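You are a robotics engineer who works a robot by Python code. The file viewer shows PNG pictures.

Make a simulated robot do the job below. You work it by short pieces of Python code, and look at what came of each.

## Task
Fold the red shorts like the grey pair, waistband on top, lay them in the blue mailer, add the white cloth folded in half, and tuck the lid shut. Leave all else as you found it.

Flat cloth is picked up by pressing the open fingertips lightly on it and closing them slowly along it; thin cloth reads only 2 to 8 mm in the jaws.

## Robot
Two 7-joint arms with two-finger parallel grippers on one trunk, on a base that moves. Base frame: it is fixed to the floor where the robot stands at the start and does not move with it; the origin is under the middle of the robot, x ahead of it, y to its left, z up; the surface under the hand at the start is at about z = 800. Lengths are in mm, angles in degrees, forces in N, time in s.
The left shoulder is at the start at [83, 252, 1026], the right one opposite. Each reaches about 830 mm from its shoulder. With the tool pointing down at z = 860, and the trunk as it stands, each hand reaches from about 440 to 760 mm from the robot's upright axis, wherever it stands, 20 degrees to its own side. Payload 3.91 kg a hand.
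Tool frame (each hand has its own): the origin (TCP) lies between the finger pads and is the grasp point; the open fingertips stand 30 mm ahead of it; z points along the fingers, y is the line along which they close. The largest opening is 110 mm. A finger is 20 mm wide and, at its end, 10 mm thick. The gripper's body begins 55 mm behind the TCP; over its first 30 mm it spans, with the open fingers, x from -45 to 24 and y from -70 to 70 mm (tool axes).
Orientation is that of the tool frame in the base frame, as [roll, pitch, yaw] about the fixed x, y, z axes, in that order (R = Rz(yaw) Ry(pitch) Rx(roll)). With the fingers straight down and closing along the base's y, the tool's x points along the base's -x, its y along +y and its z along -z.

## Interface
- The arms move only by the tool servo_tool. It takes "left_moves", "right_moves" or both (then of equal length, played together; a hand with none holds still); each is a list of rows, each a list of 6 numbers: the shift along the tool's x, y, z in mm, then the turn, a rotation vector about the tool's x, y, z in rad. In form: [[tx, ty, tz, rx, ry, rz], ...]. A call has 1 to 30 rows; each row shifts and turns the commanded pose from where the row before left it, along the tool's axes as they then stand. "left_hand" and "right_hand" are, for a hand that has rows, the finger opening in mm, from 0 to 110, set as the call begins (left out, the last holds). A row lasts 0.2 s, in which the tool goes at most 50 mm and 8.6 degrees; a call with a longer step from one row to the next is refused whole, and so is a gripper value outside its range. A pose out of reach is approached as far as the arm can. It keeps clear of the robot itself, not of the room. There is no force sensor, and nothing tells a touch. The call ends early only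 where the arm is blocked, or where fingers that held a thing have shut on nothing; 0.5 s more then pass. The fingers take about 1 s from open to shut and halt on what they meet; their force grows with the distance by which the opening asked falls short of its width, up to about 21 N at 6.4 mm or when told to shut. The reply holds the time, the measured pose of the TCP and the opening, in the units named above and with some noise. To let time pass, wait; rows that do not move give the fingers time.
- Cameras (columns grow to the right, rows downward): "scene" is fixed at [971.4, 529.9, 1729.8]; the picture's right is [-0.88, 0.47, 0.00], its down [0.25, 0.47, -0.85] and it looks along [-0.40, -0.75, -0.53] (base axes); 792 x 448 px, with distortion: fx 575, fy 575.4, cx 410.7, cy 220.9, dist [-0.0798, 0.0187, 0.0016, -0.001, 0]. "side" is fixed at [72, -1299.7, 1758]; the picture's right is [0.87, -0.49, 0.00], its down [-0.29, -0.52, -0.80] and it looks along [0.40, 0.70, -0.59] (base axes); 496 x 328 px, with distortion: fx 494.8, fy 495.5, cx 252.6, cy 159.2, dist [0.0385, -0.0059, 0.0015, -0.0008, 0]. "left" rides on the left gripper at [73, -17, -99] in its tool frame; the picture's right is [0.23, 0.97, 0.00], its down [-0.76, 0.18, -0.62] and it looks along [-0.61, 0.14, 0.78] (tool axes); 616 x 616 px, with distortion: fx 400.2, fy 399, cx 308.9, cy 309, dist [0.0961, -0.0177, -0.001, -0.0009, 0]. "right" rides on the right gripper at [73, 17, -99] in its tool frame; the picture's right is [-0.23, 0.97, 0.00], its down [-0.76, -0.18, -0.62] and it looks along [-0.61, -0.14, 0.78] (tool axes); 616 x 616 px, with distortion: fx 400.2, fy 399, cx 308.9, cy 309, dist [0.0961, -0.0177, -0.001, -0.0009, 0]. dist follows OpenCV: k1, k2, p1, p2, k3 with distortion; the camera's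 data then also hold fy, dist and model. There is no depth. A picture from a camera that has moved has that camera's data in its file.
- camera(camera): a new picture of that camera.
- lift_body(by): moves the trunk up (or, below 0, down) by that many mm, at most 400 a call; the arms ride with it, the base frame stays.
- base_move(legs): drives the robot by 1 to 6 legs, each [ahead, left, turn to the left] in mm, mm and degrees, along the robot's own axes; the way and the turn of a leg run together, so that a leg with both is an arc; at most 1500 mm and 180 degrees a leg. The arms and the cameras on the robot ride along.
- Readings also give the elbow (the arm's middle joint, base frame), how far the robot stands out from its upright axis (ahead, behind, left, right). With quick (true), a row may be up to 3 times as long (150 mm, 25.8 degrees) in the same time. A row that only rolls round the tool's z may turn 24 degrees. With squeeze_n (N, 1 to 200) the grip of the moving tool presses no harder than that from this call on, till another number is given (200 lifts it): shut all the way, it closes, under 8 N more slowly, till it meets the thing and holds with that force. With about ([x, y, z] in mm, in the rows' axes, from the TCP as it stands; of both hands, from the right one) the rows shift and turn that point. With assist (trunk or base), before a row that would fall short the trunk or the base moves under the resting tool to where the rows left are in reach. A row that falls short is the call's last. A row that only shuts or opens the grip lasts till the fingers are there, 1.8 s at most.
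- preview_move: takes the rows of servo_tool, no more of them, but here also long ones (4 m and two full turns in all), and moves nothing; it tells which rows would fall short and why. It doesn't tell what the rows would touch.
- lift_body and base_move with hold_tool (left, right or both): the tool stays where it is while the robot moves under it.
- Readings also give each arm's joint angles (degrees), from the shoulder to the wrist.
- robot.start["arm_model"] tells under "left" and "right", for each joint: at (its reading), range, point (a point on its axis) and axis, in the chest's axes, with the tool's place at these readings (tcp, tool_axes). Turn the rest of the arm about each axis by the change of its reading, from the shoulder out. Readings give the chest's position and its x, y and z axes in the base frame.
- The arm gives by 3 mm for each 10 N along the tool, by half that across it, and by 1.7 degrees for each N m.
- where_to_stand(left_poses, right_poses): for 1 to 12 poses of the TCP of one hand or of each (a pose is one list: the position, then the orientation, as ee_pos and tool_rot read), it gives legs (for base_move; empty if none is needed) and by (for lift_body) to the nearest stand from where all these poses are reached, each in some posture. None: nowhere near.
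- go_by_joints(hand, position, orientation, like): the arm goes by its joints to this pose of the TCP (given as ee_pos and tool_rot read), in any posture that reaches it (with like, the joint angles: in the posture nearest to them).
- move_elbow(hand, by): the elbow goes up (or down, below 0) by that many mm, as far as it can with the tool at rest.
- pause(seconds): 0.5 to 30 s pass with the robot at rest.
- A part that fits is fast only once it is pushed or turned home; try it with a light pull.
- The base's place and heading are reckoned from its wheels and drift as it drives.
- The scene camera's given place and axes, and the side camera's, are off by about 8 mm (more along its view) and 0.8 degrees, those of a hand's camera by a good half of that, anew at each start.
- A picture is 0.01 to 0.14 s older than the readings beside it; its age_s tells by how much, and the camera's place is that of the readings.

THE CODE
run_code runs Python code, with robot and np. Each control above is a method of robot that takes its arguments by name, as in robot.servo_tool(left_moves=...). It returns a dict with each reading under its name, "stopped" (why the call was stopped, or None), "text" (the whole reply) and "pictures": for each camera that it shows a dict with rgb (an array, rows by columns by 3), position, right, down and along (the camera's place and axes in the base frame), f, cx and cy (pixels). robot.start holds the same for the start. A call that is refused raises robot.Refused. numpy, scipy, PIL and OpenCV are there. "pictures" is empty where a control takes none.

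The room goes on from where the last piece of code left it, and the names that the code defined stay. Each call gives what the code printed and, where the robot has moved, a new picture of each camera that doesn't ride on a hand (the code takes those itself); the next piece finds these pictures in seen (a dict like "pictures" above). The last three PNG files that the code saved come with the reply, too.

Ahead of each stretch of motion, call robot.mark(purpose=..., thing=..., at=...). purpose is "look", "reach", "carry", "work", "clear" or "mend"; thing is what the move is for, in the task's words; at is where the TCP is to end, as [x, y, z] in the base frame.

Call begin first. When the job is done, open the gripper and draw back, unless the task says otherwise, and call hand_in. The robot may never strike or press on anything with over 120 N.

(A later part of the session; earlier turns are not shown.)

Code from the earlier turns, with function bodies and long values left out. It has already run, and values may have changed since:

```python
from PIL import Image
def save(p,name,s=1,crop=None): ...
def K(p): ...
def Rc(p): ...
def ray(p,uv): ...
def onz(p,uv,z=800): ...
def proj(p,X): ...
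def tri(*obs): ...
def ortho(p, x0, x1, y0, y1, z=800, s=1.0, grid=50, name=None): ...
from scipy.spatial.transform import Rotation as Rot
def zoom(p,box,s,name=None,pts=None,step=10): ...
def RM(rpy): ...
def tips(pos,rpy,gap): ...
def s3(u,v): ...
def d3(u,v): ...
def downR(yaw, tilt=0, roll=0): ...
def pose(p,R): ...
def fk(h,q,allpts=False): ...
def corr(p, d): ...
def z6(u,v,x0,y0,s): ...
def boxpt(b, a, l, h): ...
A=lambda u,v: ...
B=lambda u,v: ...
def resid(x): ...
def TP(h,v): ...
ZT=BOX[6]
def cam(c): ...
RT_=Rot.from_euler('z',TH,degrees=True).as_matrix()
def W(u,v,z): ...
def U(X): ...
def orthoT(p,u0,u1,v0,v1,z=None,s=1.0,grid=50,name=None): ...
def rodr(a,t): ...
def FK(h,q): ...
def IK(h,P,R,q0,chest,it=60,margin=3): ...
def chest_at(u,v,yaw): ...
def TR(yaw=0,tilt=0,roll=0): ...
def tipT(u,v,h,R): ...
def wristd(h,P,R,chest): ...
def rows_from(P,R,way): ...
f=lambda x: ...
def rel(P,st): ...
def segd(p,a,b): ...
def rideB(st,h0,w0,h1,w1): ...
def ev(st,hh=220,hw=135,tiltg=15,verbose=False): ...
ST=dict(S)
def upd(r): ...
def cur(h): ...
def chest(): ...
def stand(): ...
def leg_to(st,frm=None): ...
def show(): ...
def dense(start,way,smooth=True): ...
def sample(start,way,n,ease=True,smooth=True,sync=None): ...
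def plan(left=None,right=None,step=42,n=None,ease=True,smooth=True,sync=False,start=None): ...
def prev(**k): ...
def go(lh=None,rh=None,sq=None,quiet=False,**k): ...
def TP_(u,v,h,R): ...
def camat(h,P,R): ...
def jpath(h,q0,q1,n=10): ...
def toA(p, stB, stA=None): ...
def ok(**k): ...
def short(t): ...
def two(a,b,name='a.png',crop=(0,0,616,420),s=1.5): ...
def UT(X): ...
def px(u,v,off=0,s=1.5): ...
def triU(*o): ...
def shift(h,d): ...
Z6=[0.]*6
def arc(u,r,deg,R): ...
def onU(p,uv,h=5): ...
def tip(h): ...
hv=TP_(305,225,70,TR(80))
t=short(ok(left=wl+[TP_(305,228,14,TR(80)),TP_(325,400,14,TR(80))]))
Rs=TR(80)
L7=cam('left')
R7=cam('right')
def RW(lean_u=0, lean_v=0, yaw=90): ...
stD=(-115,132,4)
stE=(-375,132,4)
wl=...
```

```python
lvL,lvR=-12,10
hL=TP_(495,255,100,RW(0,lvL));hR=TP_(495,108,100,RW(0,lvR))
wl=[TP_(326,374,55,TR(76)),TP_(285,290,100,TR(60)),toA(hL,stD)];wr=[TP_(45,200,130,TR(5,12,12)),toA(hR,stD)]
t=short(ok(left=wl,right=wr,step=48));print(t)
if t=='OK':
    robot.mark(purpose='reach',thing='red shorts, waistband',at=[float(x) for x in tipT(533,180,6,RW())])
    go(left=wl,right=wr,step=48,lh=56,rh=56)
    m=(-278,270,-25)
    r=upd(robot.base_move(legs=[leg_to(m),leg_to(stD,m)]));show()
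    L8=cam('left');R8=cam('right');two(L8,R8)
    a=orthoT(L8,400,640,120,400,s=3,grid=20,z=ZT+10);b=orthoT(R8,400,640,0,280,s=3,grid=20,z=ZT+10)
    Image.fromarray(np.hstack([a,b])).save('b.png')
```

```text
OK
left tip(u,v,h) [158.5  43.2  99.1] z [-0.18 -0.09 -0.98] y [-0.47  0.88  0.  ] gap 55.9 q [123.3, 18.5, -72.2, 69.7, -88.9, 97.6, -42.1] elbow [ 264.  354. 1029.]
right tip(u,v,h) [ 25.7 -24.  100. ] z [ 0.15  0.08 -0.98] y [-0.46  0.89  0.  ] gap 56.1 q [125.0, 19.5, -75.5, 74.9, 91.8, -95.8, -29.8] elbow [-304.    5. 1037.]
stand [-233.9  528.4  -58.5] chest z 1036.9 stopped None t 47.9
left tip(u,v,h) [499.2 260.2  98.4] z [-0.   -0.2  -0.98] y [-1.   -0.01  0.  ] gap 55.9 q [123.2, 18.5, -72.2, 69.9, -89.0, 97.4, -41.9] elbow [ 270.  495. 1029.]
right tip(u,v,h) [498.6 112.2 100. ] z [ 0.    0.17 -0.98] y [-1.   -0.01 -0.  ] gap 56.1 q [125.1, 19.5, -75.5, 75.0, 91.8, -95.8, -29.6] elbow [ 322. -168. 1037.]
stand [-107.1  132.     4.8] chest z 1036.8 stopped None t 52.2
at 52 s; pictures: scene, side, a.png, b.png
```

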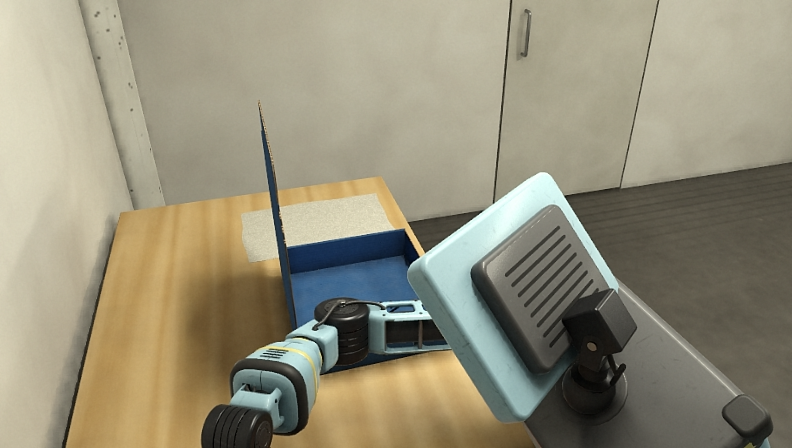

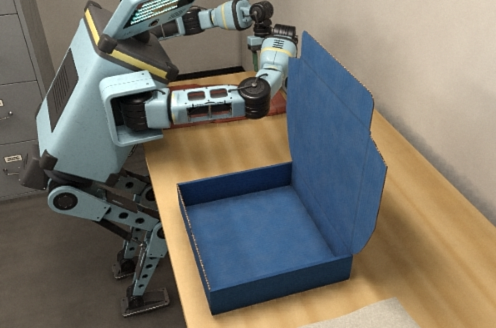

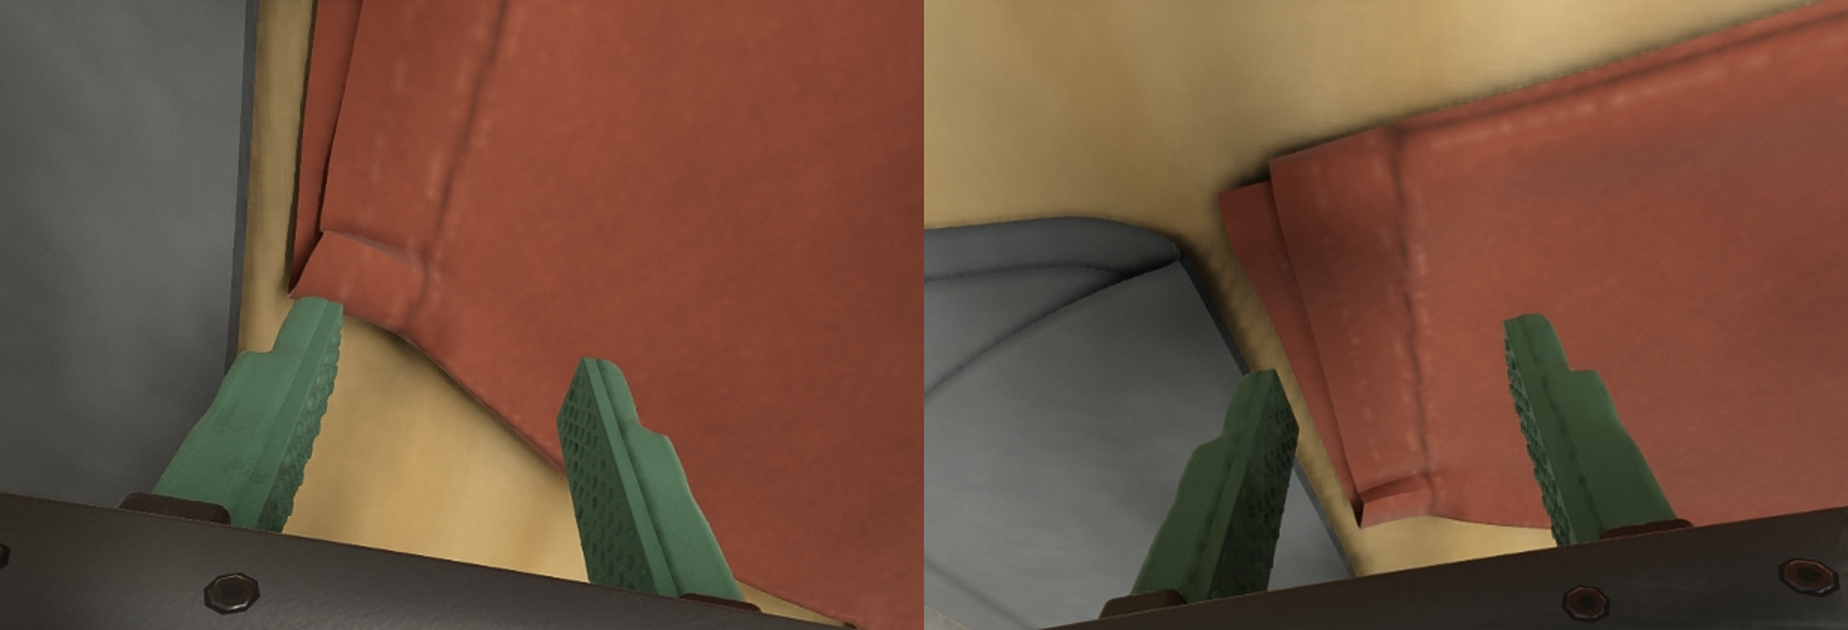

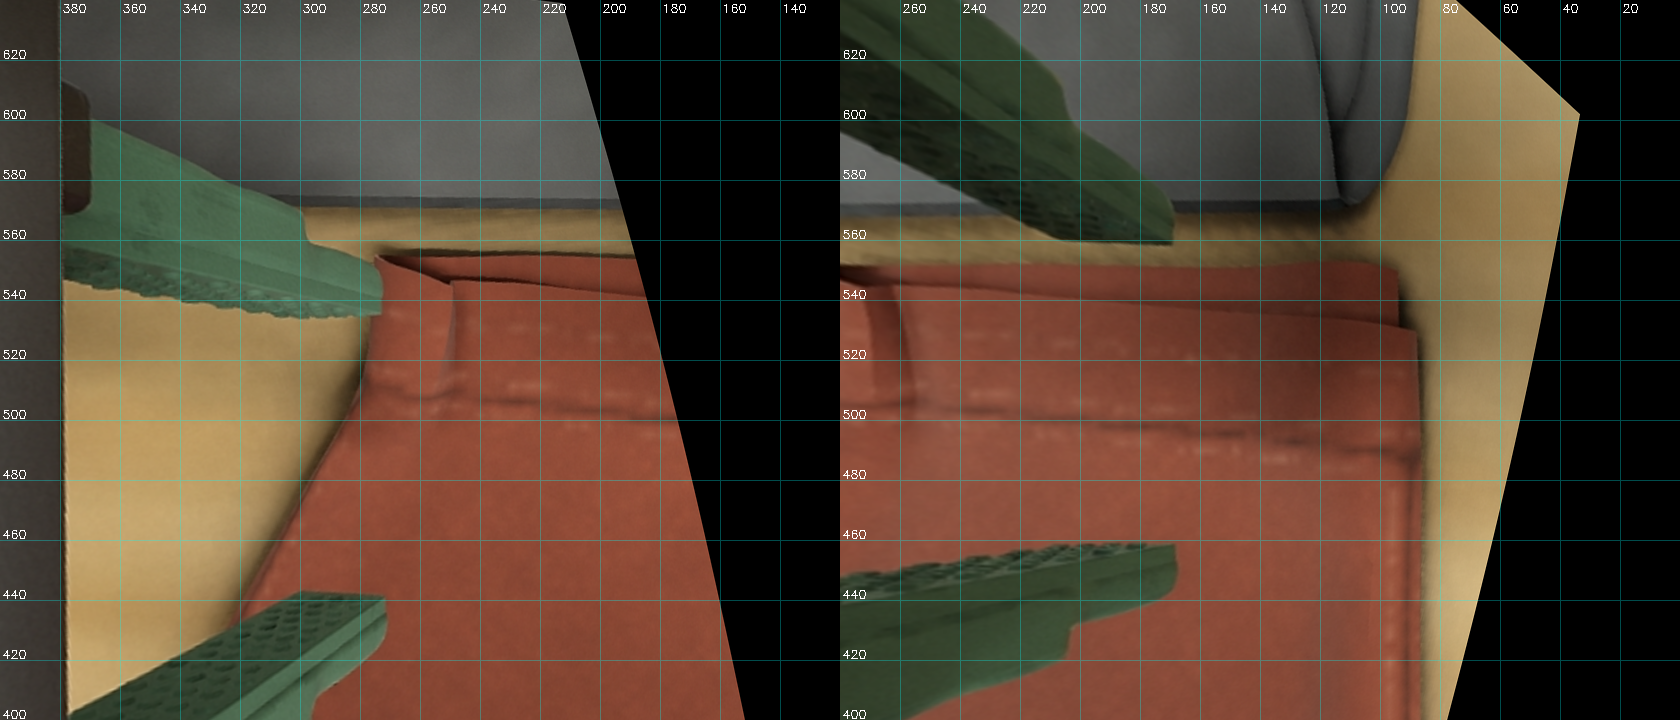

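```python
RL=RW(-9,-17);RR=RW(-9,12)
uL,uR=558-29.6,555.3-29.6
gL=TP_(uL,234,19,RL);gR=TP_(uR,116,18,RR)
wl=[TP_(uL-1,238,50,RL),gL];wr=[TP_(uR-1,115,50,RR),gR]
t=short(ok(left=wl+[TP_(510,234,10,RW(-13,-17))],right=wr+[TP_(508,116,10,RW(-14,12))],sync=True,step=28));print(t)
if t=='OK':
    robot.mark(purpose='reach',thing='red shorts, waistband',at=[float(x) for x in gL[0]])
    go(left=wl,right=wr,sync=True,step=28,lh=60,rh=60)
    L8=cam('left');R8=cam('right');two(L8,R8,crop=(100,100,520,380),s=2.2)
    a=orthoT(L8,470,600,170,320,s=5,grid=10,z=ZT+6);b=orthoT(R8,470,600,50,200,s=5,grid=10,z=ZT+6)
    Image.fromarray(np.hstack([a,b])).save('b.png')
```

```text
OK
left tip(u,v,h) [528.1 233.5  19.1] z [-0.15 -0.29 -0.94] y [-0.99  0.    0.16] gap 59.8 q [117.8, 6.9, -73.1, 44.1, -86.9, 94.9, -56.1] elbow [283. 429. 996.]
right tip(u,v,h) [525.8 115.8  18.2] z [-0.16  0.21 -0.97] y [-0.99 -0.    0.16] gap 60.1 q [117.8, 12.8, -75.6, 55.6, 92.3, -94.3, -41.7] elbow [ 326. -130.  995.]
stand [-106.9  131.9    4.8] chest z 1036.8 stopped None t 53.7
at 54 s; pictures: scene, side, a.png, b.png
```

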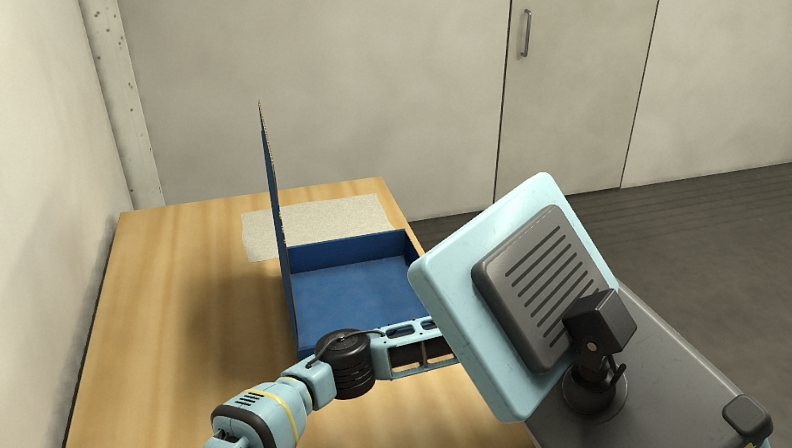

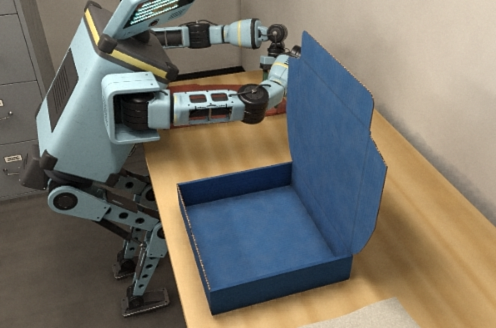

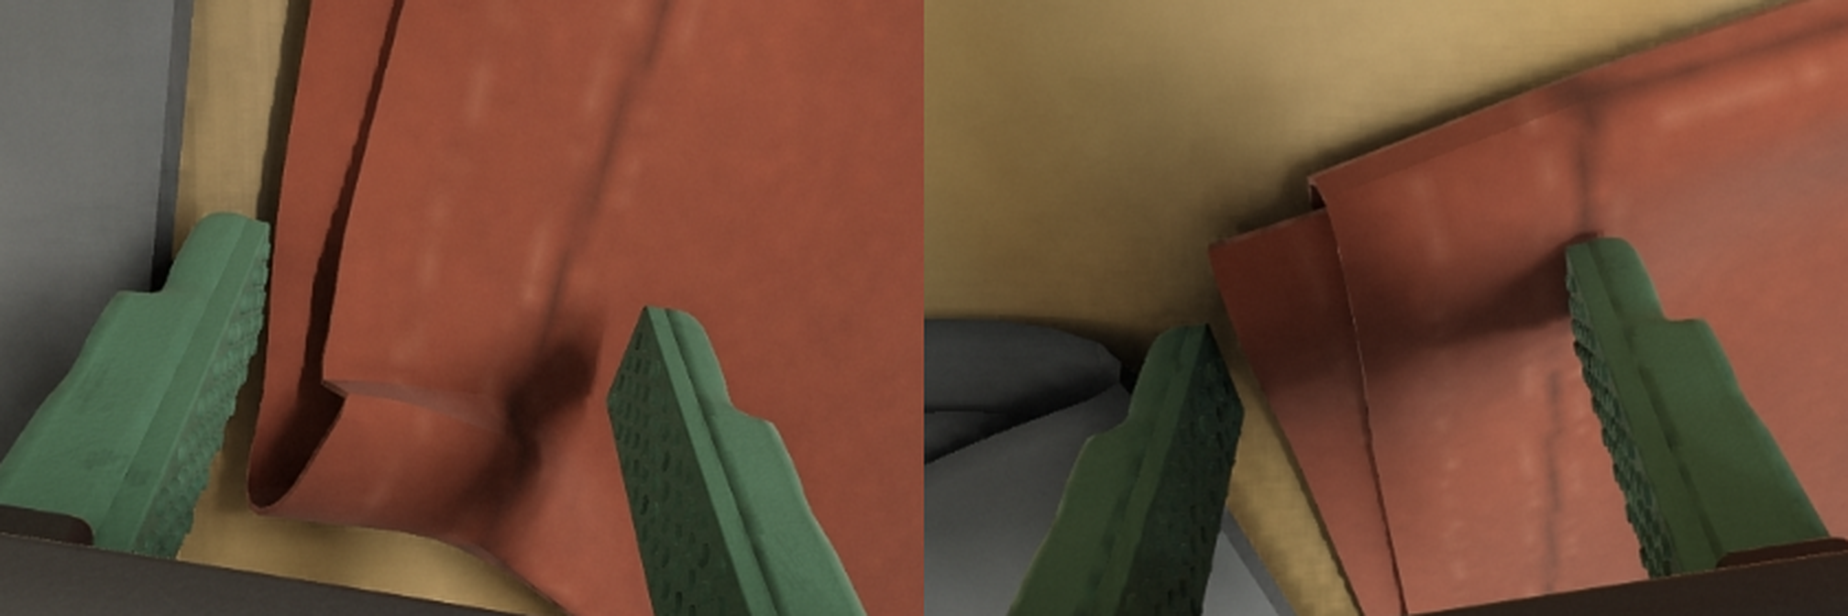

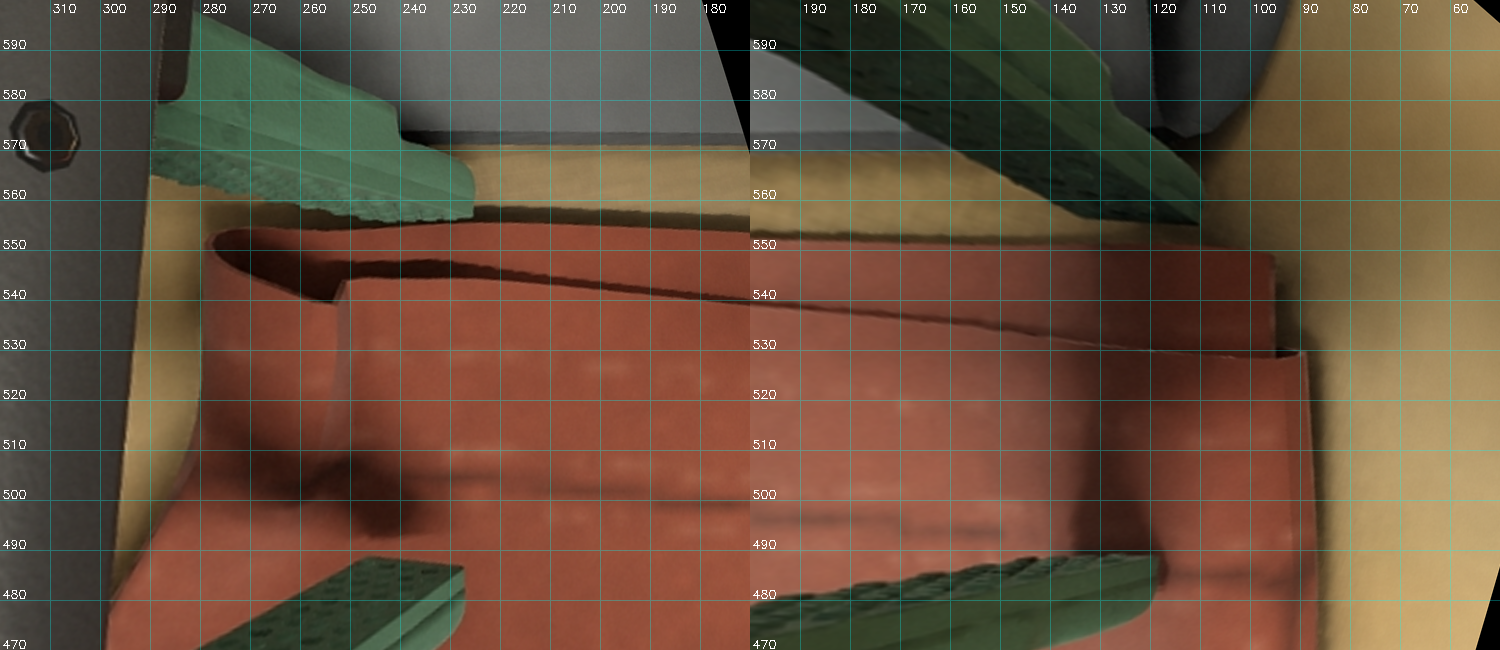

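```python
cL=TP_(529.5,234,7.5,RL);cR=TP_(525.8,116,7,RR)
go(left=[cL],right=[cR],n=3)
L8=cam('left');R8=cam('right');two(L8,R8,'b.png',crop=(100,100,520,380),s=2.2)
okc=tip('left')[2]>8.3 and tip('right')[2]>7.8 and tip('left')[2]<13 and tip('right')[2]<13
if okc:
    nL=TP_(512,234,6.5,RW(-12,-17));nR=TP_(508,116,6,RW(-13,12))
    go(left=[nL],right=[nR],n=7,ease=False,start={'left':cL,'right':cR},lh=0,rh=0,sq=7)
    L9=cam('left');R9=cam('right');two(L9,R9,crop=(100,100,520,380),s=2.2)
```

```text
left tip(u,v,h) [529.1 234.7   9.4] z [-0.15 -0.29 -0.95] y [-0.99 -0.    0.15] gap 59.8 q [117.0, 6.8, -73.5, 43.6, -87.3, 94.0, -56.8] elbow [283. 429. 992.]
right tip(u,v,h) [525.7 115.5   9.9] z [-0.14  0.21 -0.97] y [-0.99 -0.    0.15] gap 59.6 q [116.9, 13.0, -75.7, 56.3, 91.4, -93.3, -41.6] elbow [ 326. -132.  990.]
stand [-106.9  131.9    4.8] chest z 1036.9 stopped None t 54.9
left tip(u,v,h) [513.4 234.8   8.6] z [-0.19 -0.29 -0.94] y [-0.98 -0.01  0.2 ] gap 37.8 q [116.3, 8.7, -73.2, 48.1, -86.2, 95.8, -53.2] elbow [281. 439. 987.]
right tip(u,v,h) [510.7 115.4  10.4] z [-0.2   0.2  -0.96] y [-0.98  0.01  0.2 ] gap 44.2 q [117.3, 13.8, -77.0, 58.0, 94.6, -94.6, -39.4] elbow [ 326. -136.  991.]
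stand [-106.9  131.9    4.8] chest z 1036.4 stopped None t 56.9
at 57 s; pictures: scene, side, b.png, a.png
```

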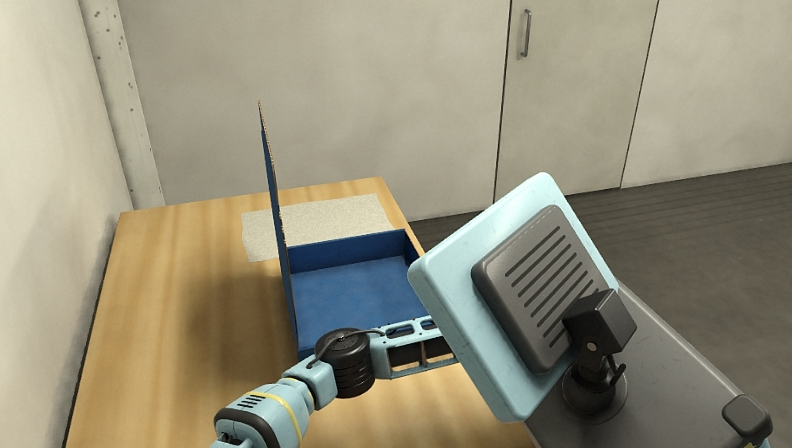

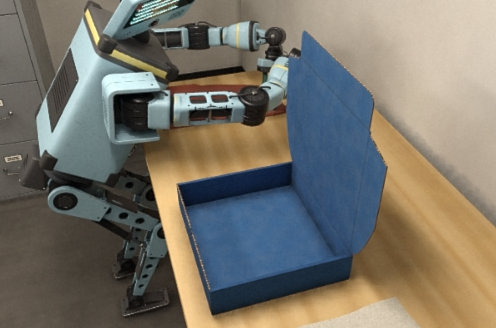

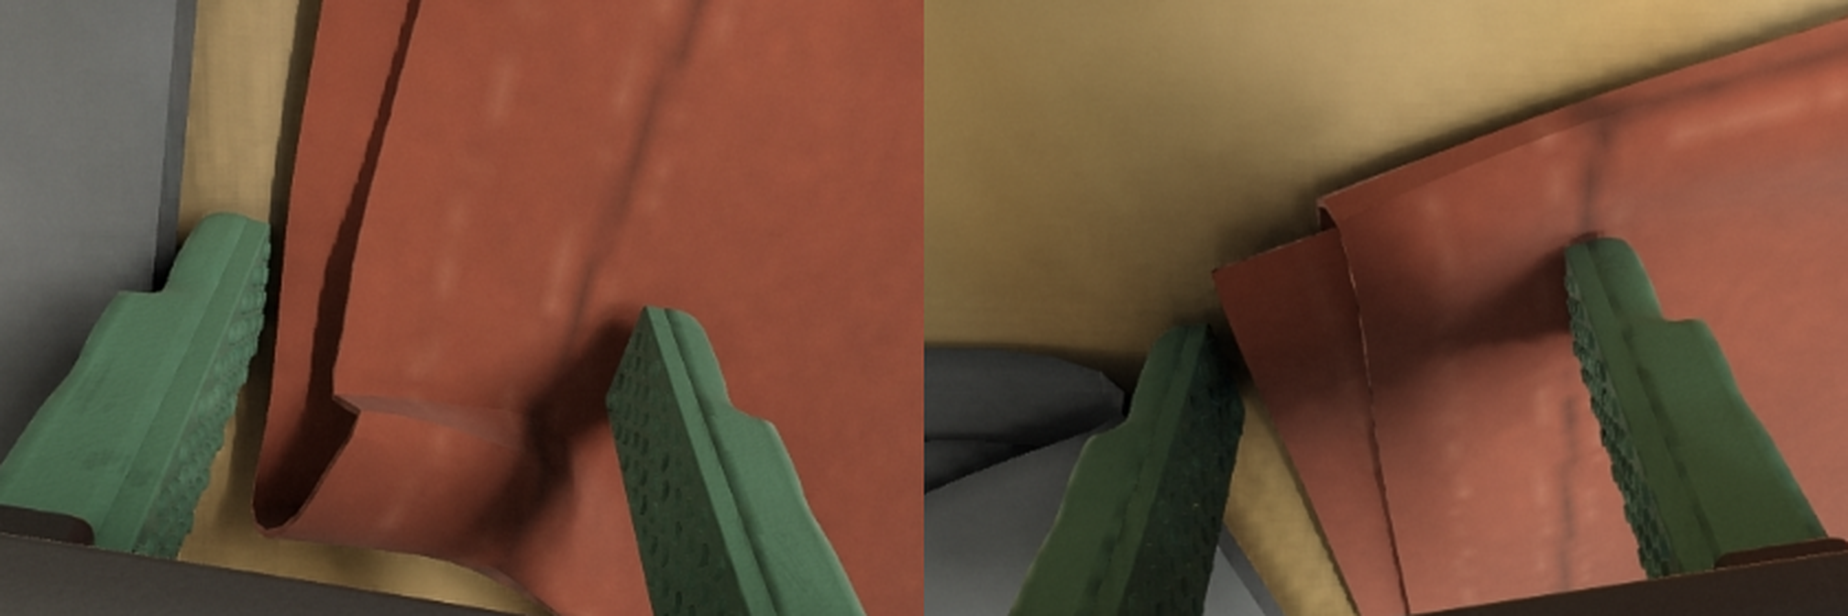

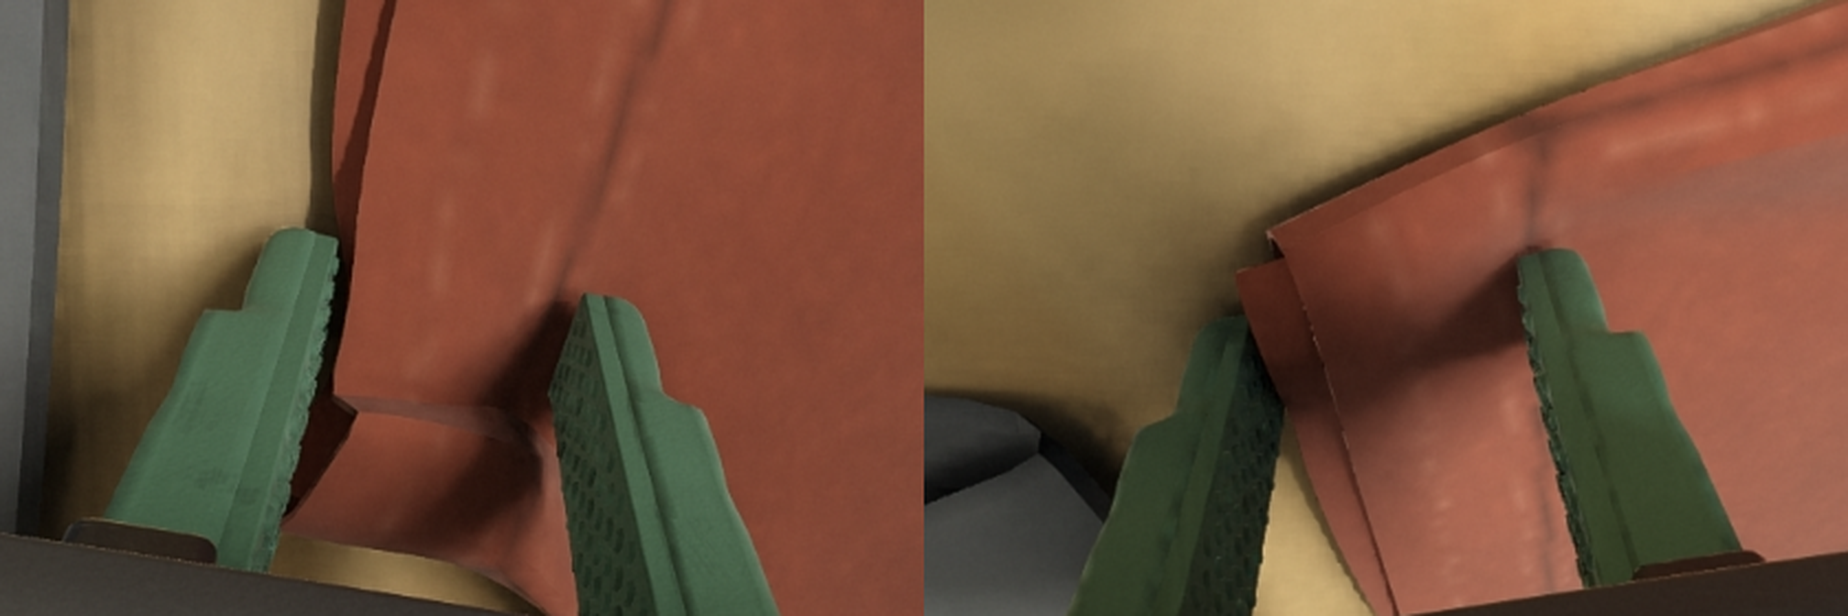

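```python
r=upd(robot.camera(camera='left'));show()
L9=cam('left');R9=cam('right');two(L9,R9,crop=(0,0,616,420),s=1.5)
a=orthoT(L9,440,590,170,320,s=5,grid=10,z=ZT+10);b=orthoT(R9,440,590,50,200,s=5,grid=10,z=ZT+10)
Image.fromarray(np.hstack([a,b])).save('b.png')
for h in('left','right'):
    P,R=cur(h);g=ST[h+'_finger_gap'];print(h,[UT(P+R@np.array([x,s*g/2,30])) for s in(-1,1) for x in(-10,10)])
```

```text
left tip(u,v,h) [513.4 234.8   8.6] z [-0.19 -0.29 -0.94] y [-0.98 -0.01  0.2 ] gap 37.8 q [116.3, 8.7, -73.2, 48.1, -86.2, 95.8, -53.2] elbow [281. 439. 987.]
right tip(u,v,h) [510.7 115.4  10.4] z [-0.2   0.2  -0.96] y [-0.98  0.01  0.2 ] gap 44.2 q [117.3, 13.8, -77.0, 58.0, 94.6, -94.6, -39.4] elbow [ 326. -136.  991.]
stand [-106.9  131.9    4.8] chest z 1036.4 stopped None t 56.9
left [array([531.3, 244.5,   2. ]), array([532.6, 225.4,   7.6]), array([494.2, 244.2,   9.5]), array([495.5, 225.1,  15.1])]
right [array([532.8, 125. ,   7.9]), array([531.8, 105.5,   3.9]), array([489.5, 125.3,  16.8]), array([488.6, 105.7,  12.9])]
at 57 s; pictures: a.png, b.png
```

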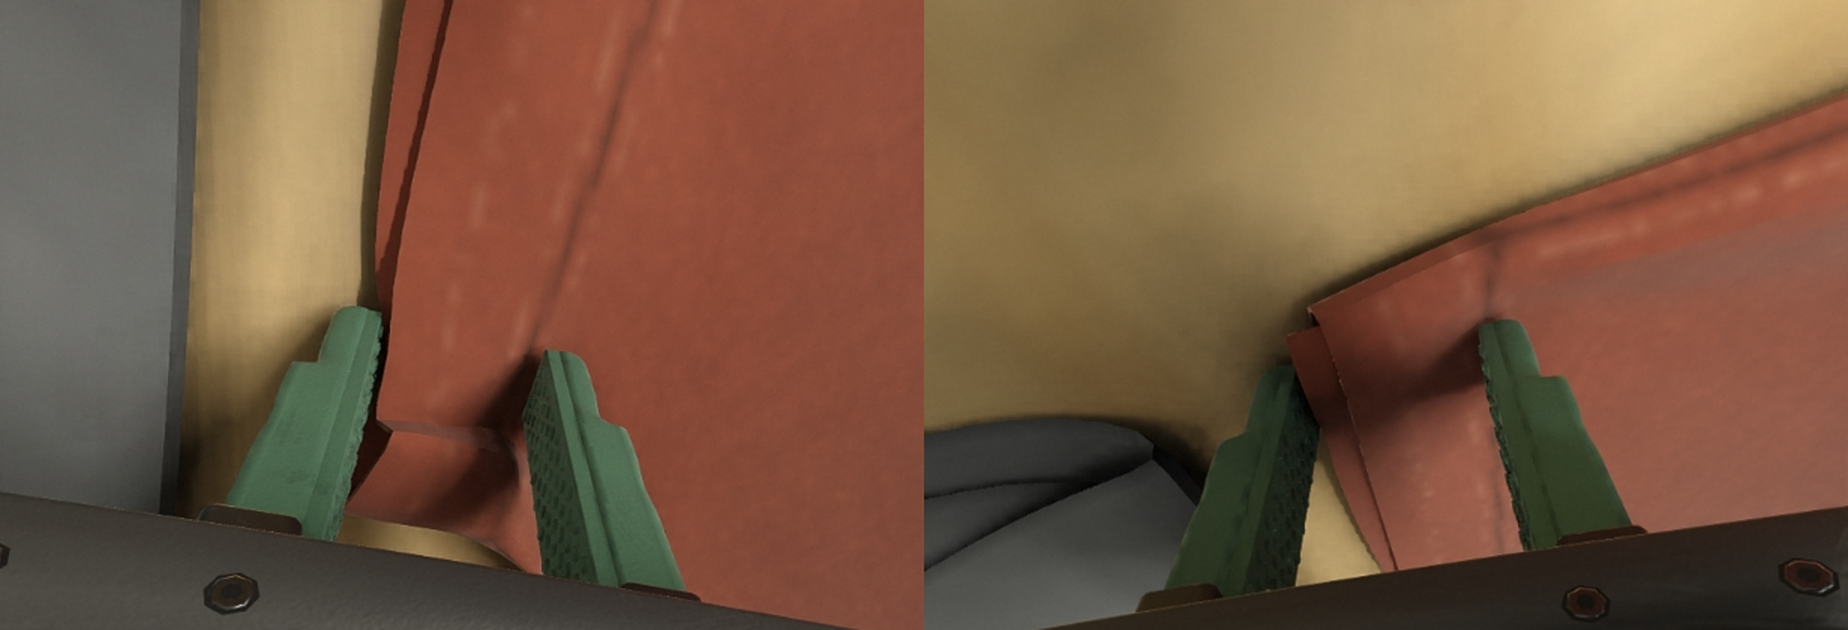

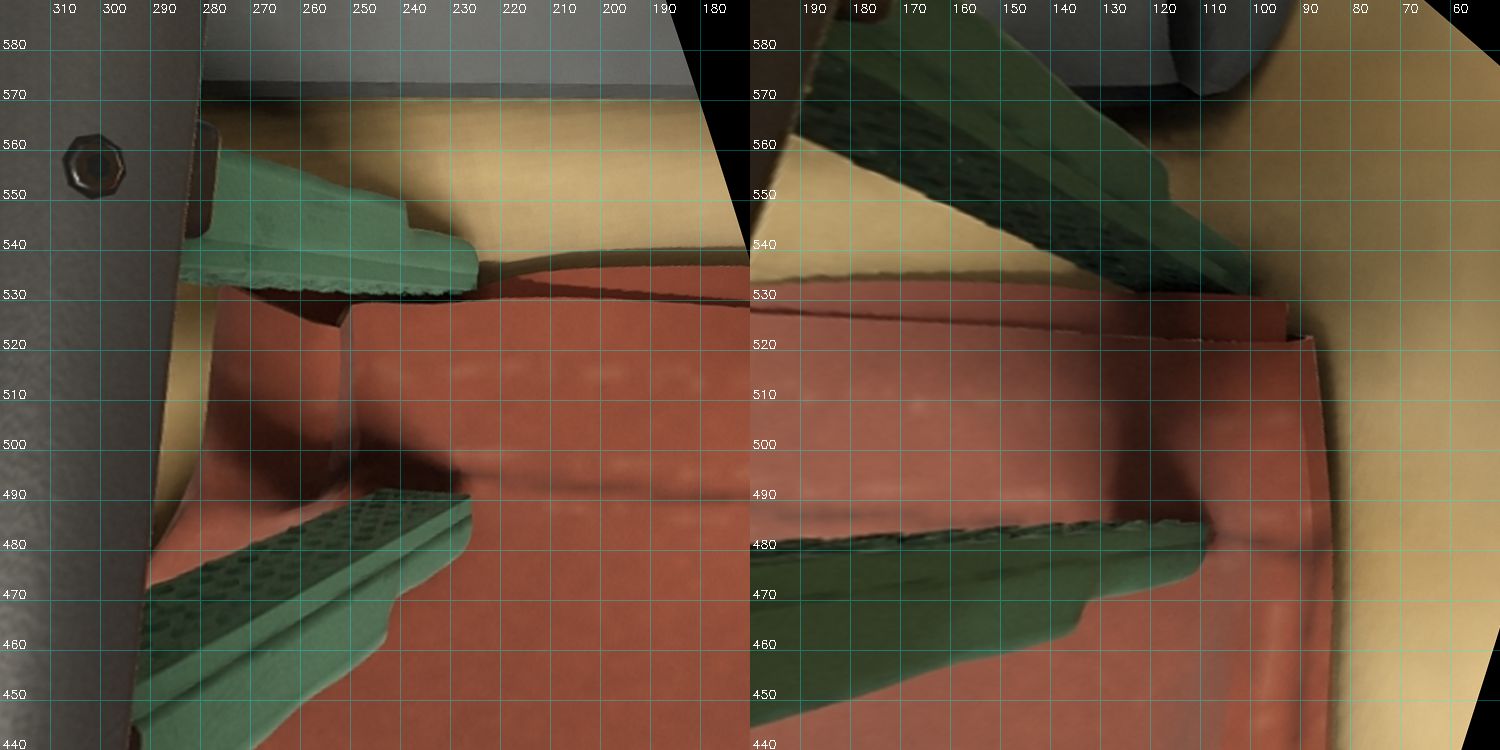

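```python
mL=TP_(513,234,5,RW(-9,-17));mR=TP_(510,116,6,RW(-10,12))
go(left=[mL],right=[mR],n=4,ease=False,start={'left':nL,'right':nR},lh=0,rh=0,sq=14)
L9=cam('left');R9=cam('right');two(L9,R9,crop=(100,100,520,380),s=2.2)
```

```text
left tip(u,v,h) [513.  233.8   7.8] z [-0.15 -0.3  -0.94] y [-0.99 -0.    0.15] gap 11.7 q [115.5, 10.9, -73.1, 52.9, -87.0, 93.4, -51.7] elbow [279. 452. 983.]
right tip(u,v,h) [508.3 116.5   8.7] z [-0.17  0.21 -0.96] y [-0.99 -0.    0.17] gap 13.2 q [116.8, 15.1, -76.9, 61.6, 93.4, -93.1, -38.3] elbow [ 325. -143.  989.]
stand [-106.9  131.9    4.8] chest z 1036.4 stopped None t 58.4
at 58 s; pictures: scene, side, a.png
```

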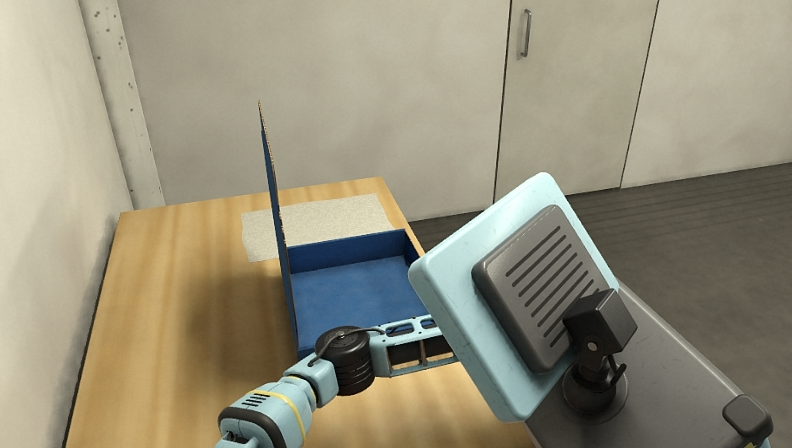

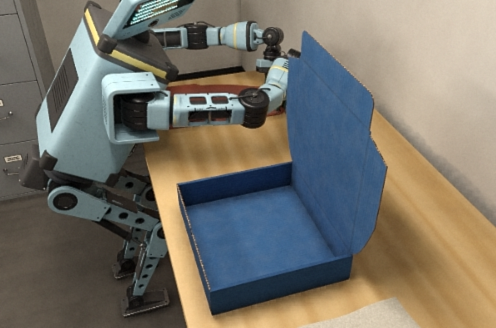

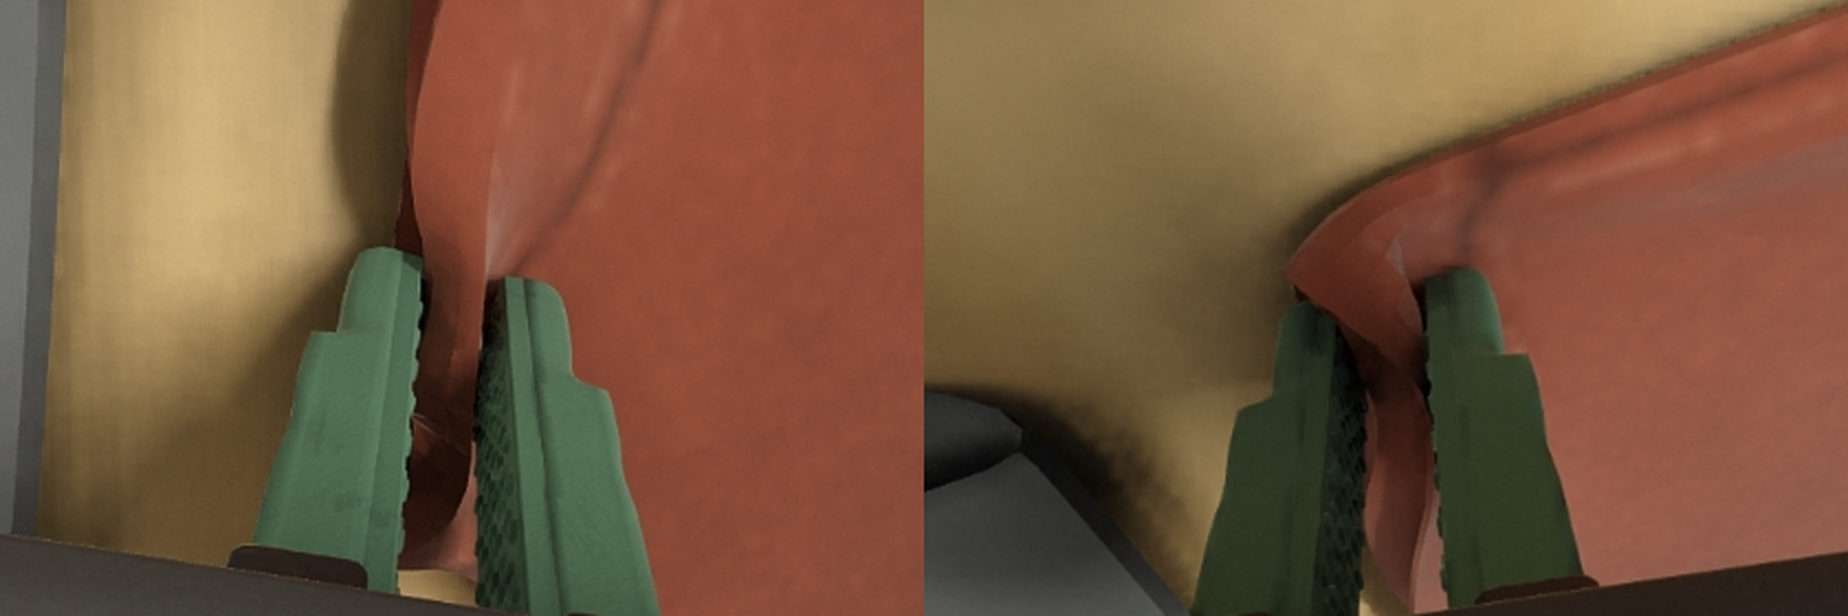

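```python
r=upd(robot.servo_tool(left_moves=[Z6],right_moves=[Z6],left_hand=0,right_hand=0,squeeze_n=200));print(ST['left_finger_gap'],ST['right_finger_gap'])
uc=285
def arc2(v,r,deg,R): return TP_(uc+r*np.cos(np.radians(deg)),v,8+r*np.sin(np.radians(deg)),R)
wl=[arc2(234,226,20,RW(-6,-17)),arc2(234,224,56,RW(6,-15))];wr=[arc2(116,223,20,RW(-6,12)),arc2(116,222,56,RW(6,12))]
t=short(ok(left=wl,right=wr,sync=True,step=28));print(t)
if t=='OK':
    robot.mark(purpose='work',thing='red shorts, fold the waist onto the legs',at=[float(x) for x in wl[-1][0]])
    go(left=wl,right=wr,sync=True,step=28,start={'left':mL,'right':mR})
    L9=cam('left');R9=cam('right');two(L9,R9)
    save(cam('side'),'b.png',5,(130,10,330,160))
```

```text
9.7 12.1
OK
left tip(u,v,h) [409.3 234.2 193.7] z [ 0.11 -0.26 -0.96] y [-0.99  0.   -0.11] gap 8.6 q [129.0, 25.1, -64.8, 94.6, -82.9, 100.2, -23.5] elbow [ 254.  533. 1059.]
right tip(u,v,h) [408.6 116.8 192.6] z [ 0.11  0.21 -0.97] y [-0.99  0.   -0.11] gap 11.9 q [133.0, 25.2, -69.5, 97.7, 97.4, -99.6, -10.8] elbow [ 311. -202. 1079.]
stand [-106.9  131.9    4.8] chest z 1033.6 stopped None t 61.6
at 62 s; pictures: scene, side, a.png, b.png
```

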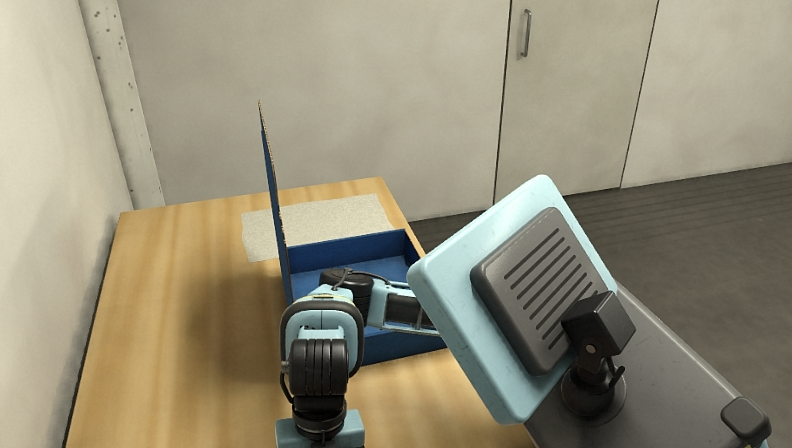

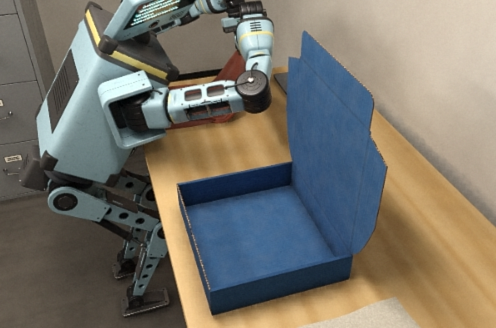

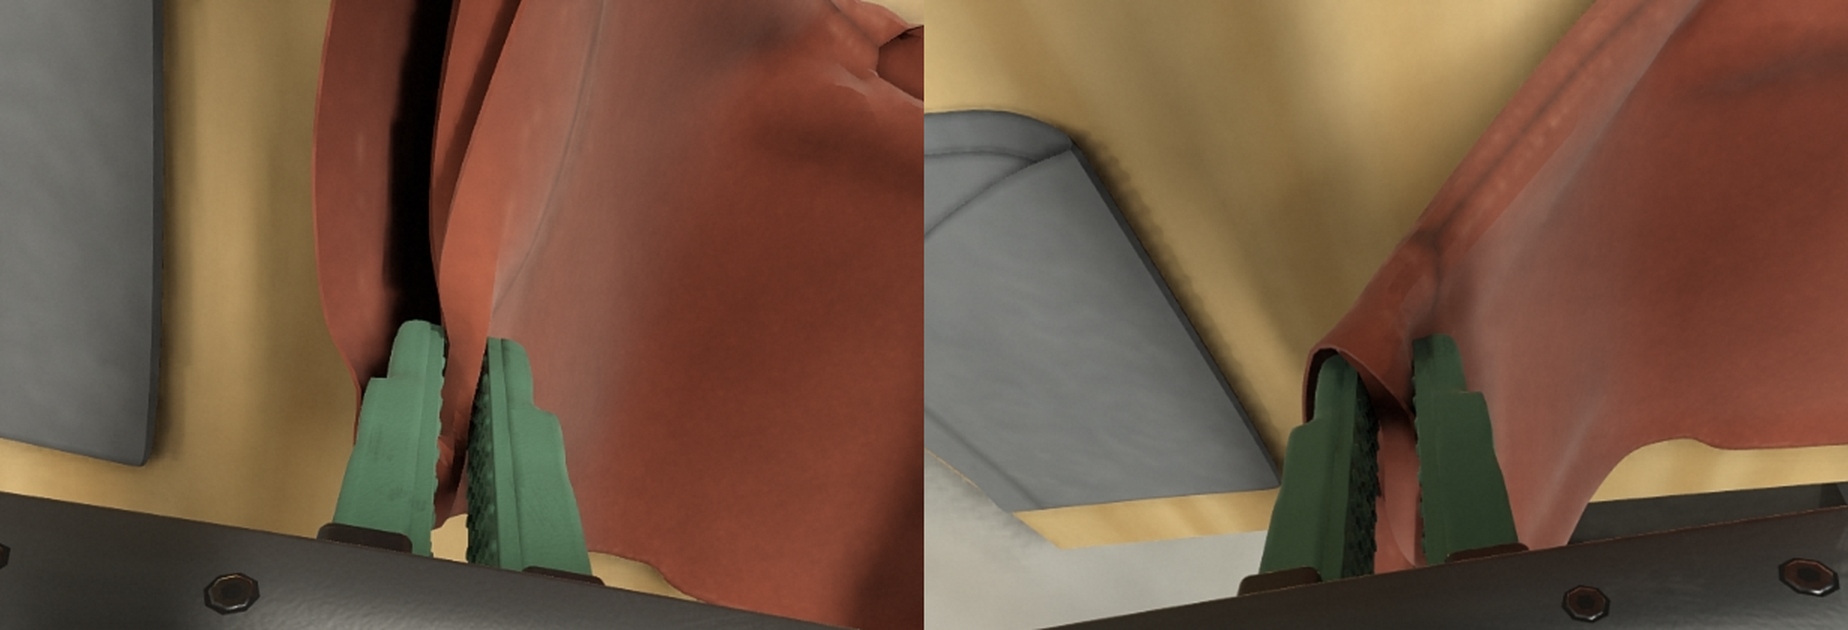

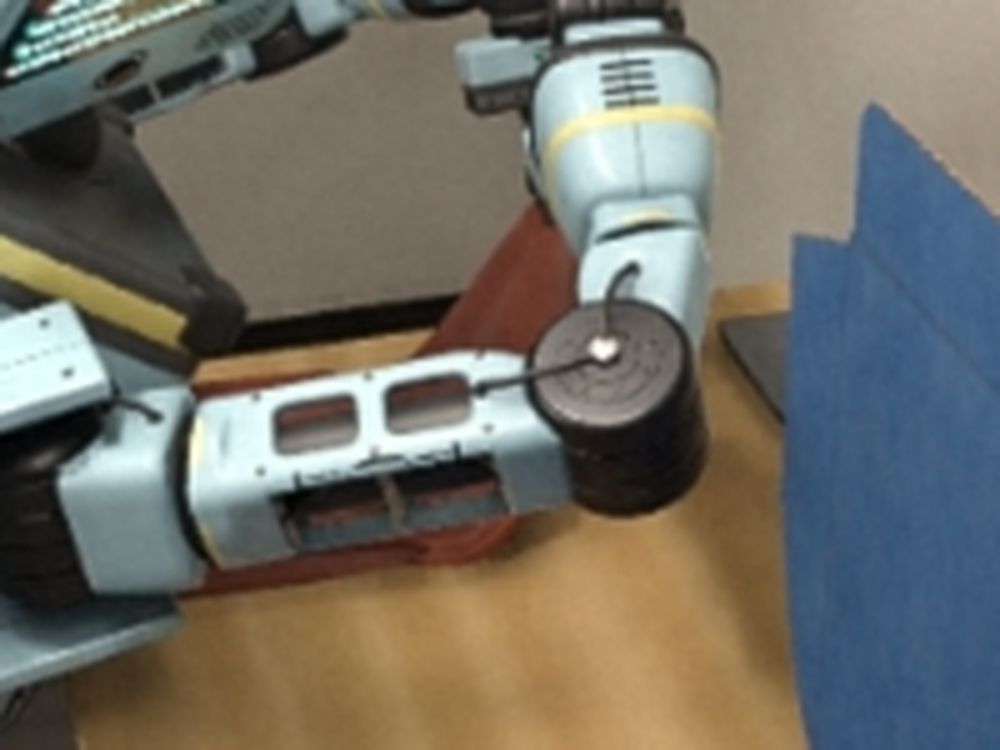

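```python
s0=stand();stE=(s0[0]-250,s0[1],s0[2])
robot.mark(purpose='work',thing='red shorts, fold the waist onto the legs',at=[float(x) for x in W(160,175,ZT+222)])
r=upd(robot.base_move(legs=[leg_to(stE)]));show()
L9=cam('left');R9=cam('right');two(L9,R9)
save(cam('side'),'b.png',5,(110,10,310,160))
```

```text
left tip(u,v,h) [163.1 235.7 193.6] z [ 0.1  -0.26 -0.96] y [-0.99  0.   -0.11] gap 8.6 q [129.0, 25.1, -64.8, 94.6, -82.9, 100.2, -23.6] elbow [   9.  534. 1059.]
right tip(u,v,h) [161.7 118.  192.5] z [ 0.11  0.21 -0.97] y [-0.99  0.   -0.11] gap 11.9 q [132.9, 25.2, -69.5, 97.7, 97.4, -99.6, -10.8] elbow [  65. -201. 1078.]
stand [-355.5  135.     4.7] chest z 1033.4 stopped None t 64.3
at 65 s; pictures: scene, side, a.png, b.png
```

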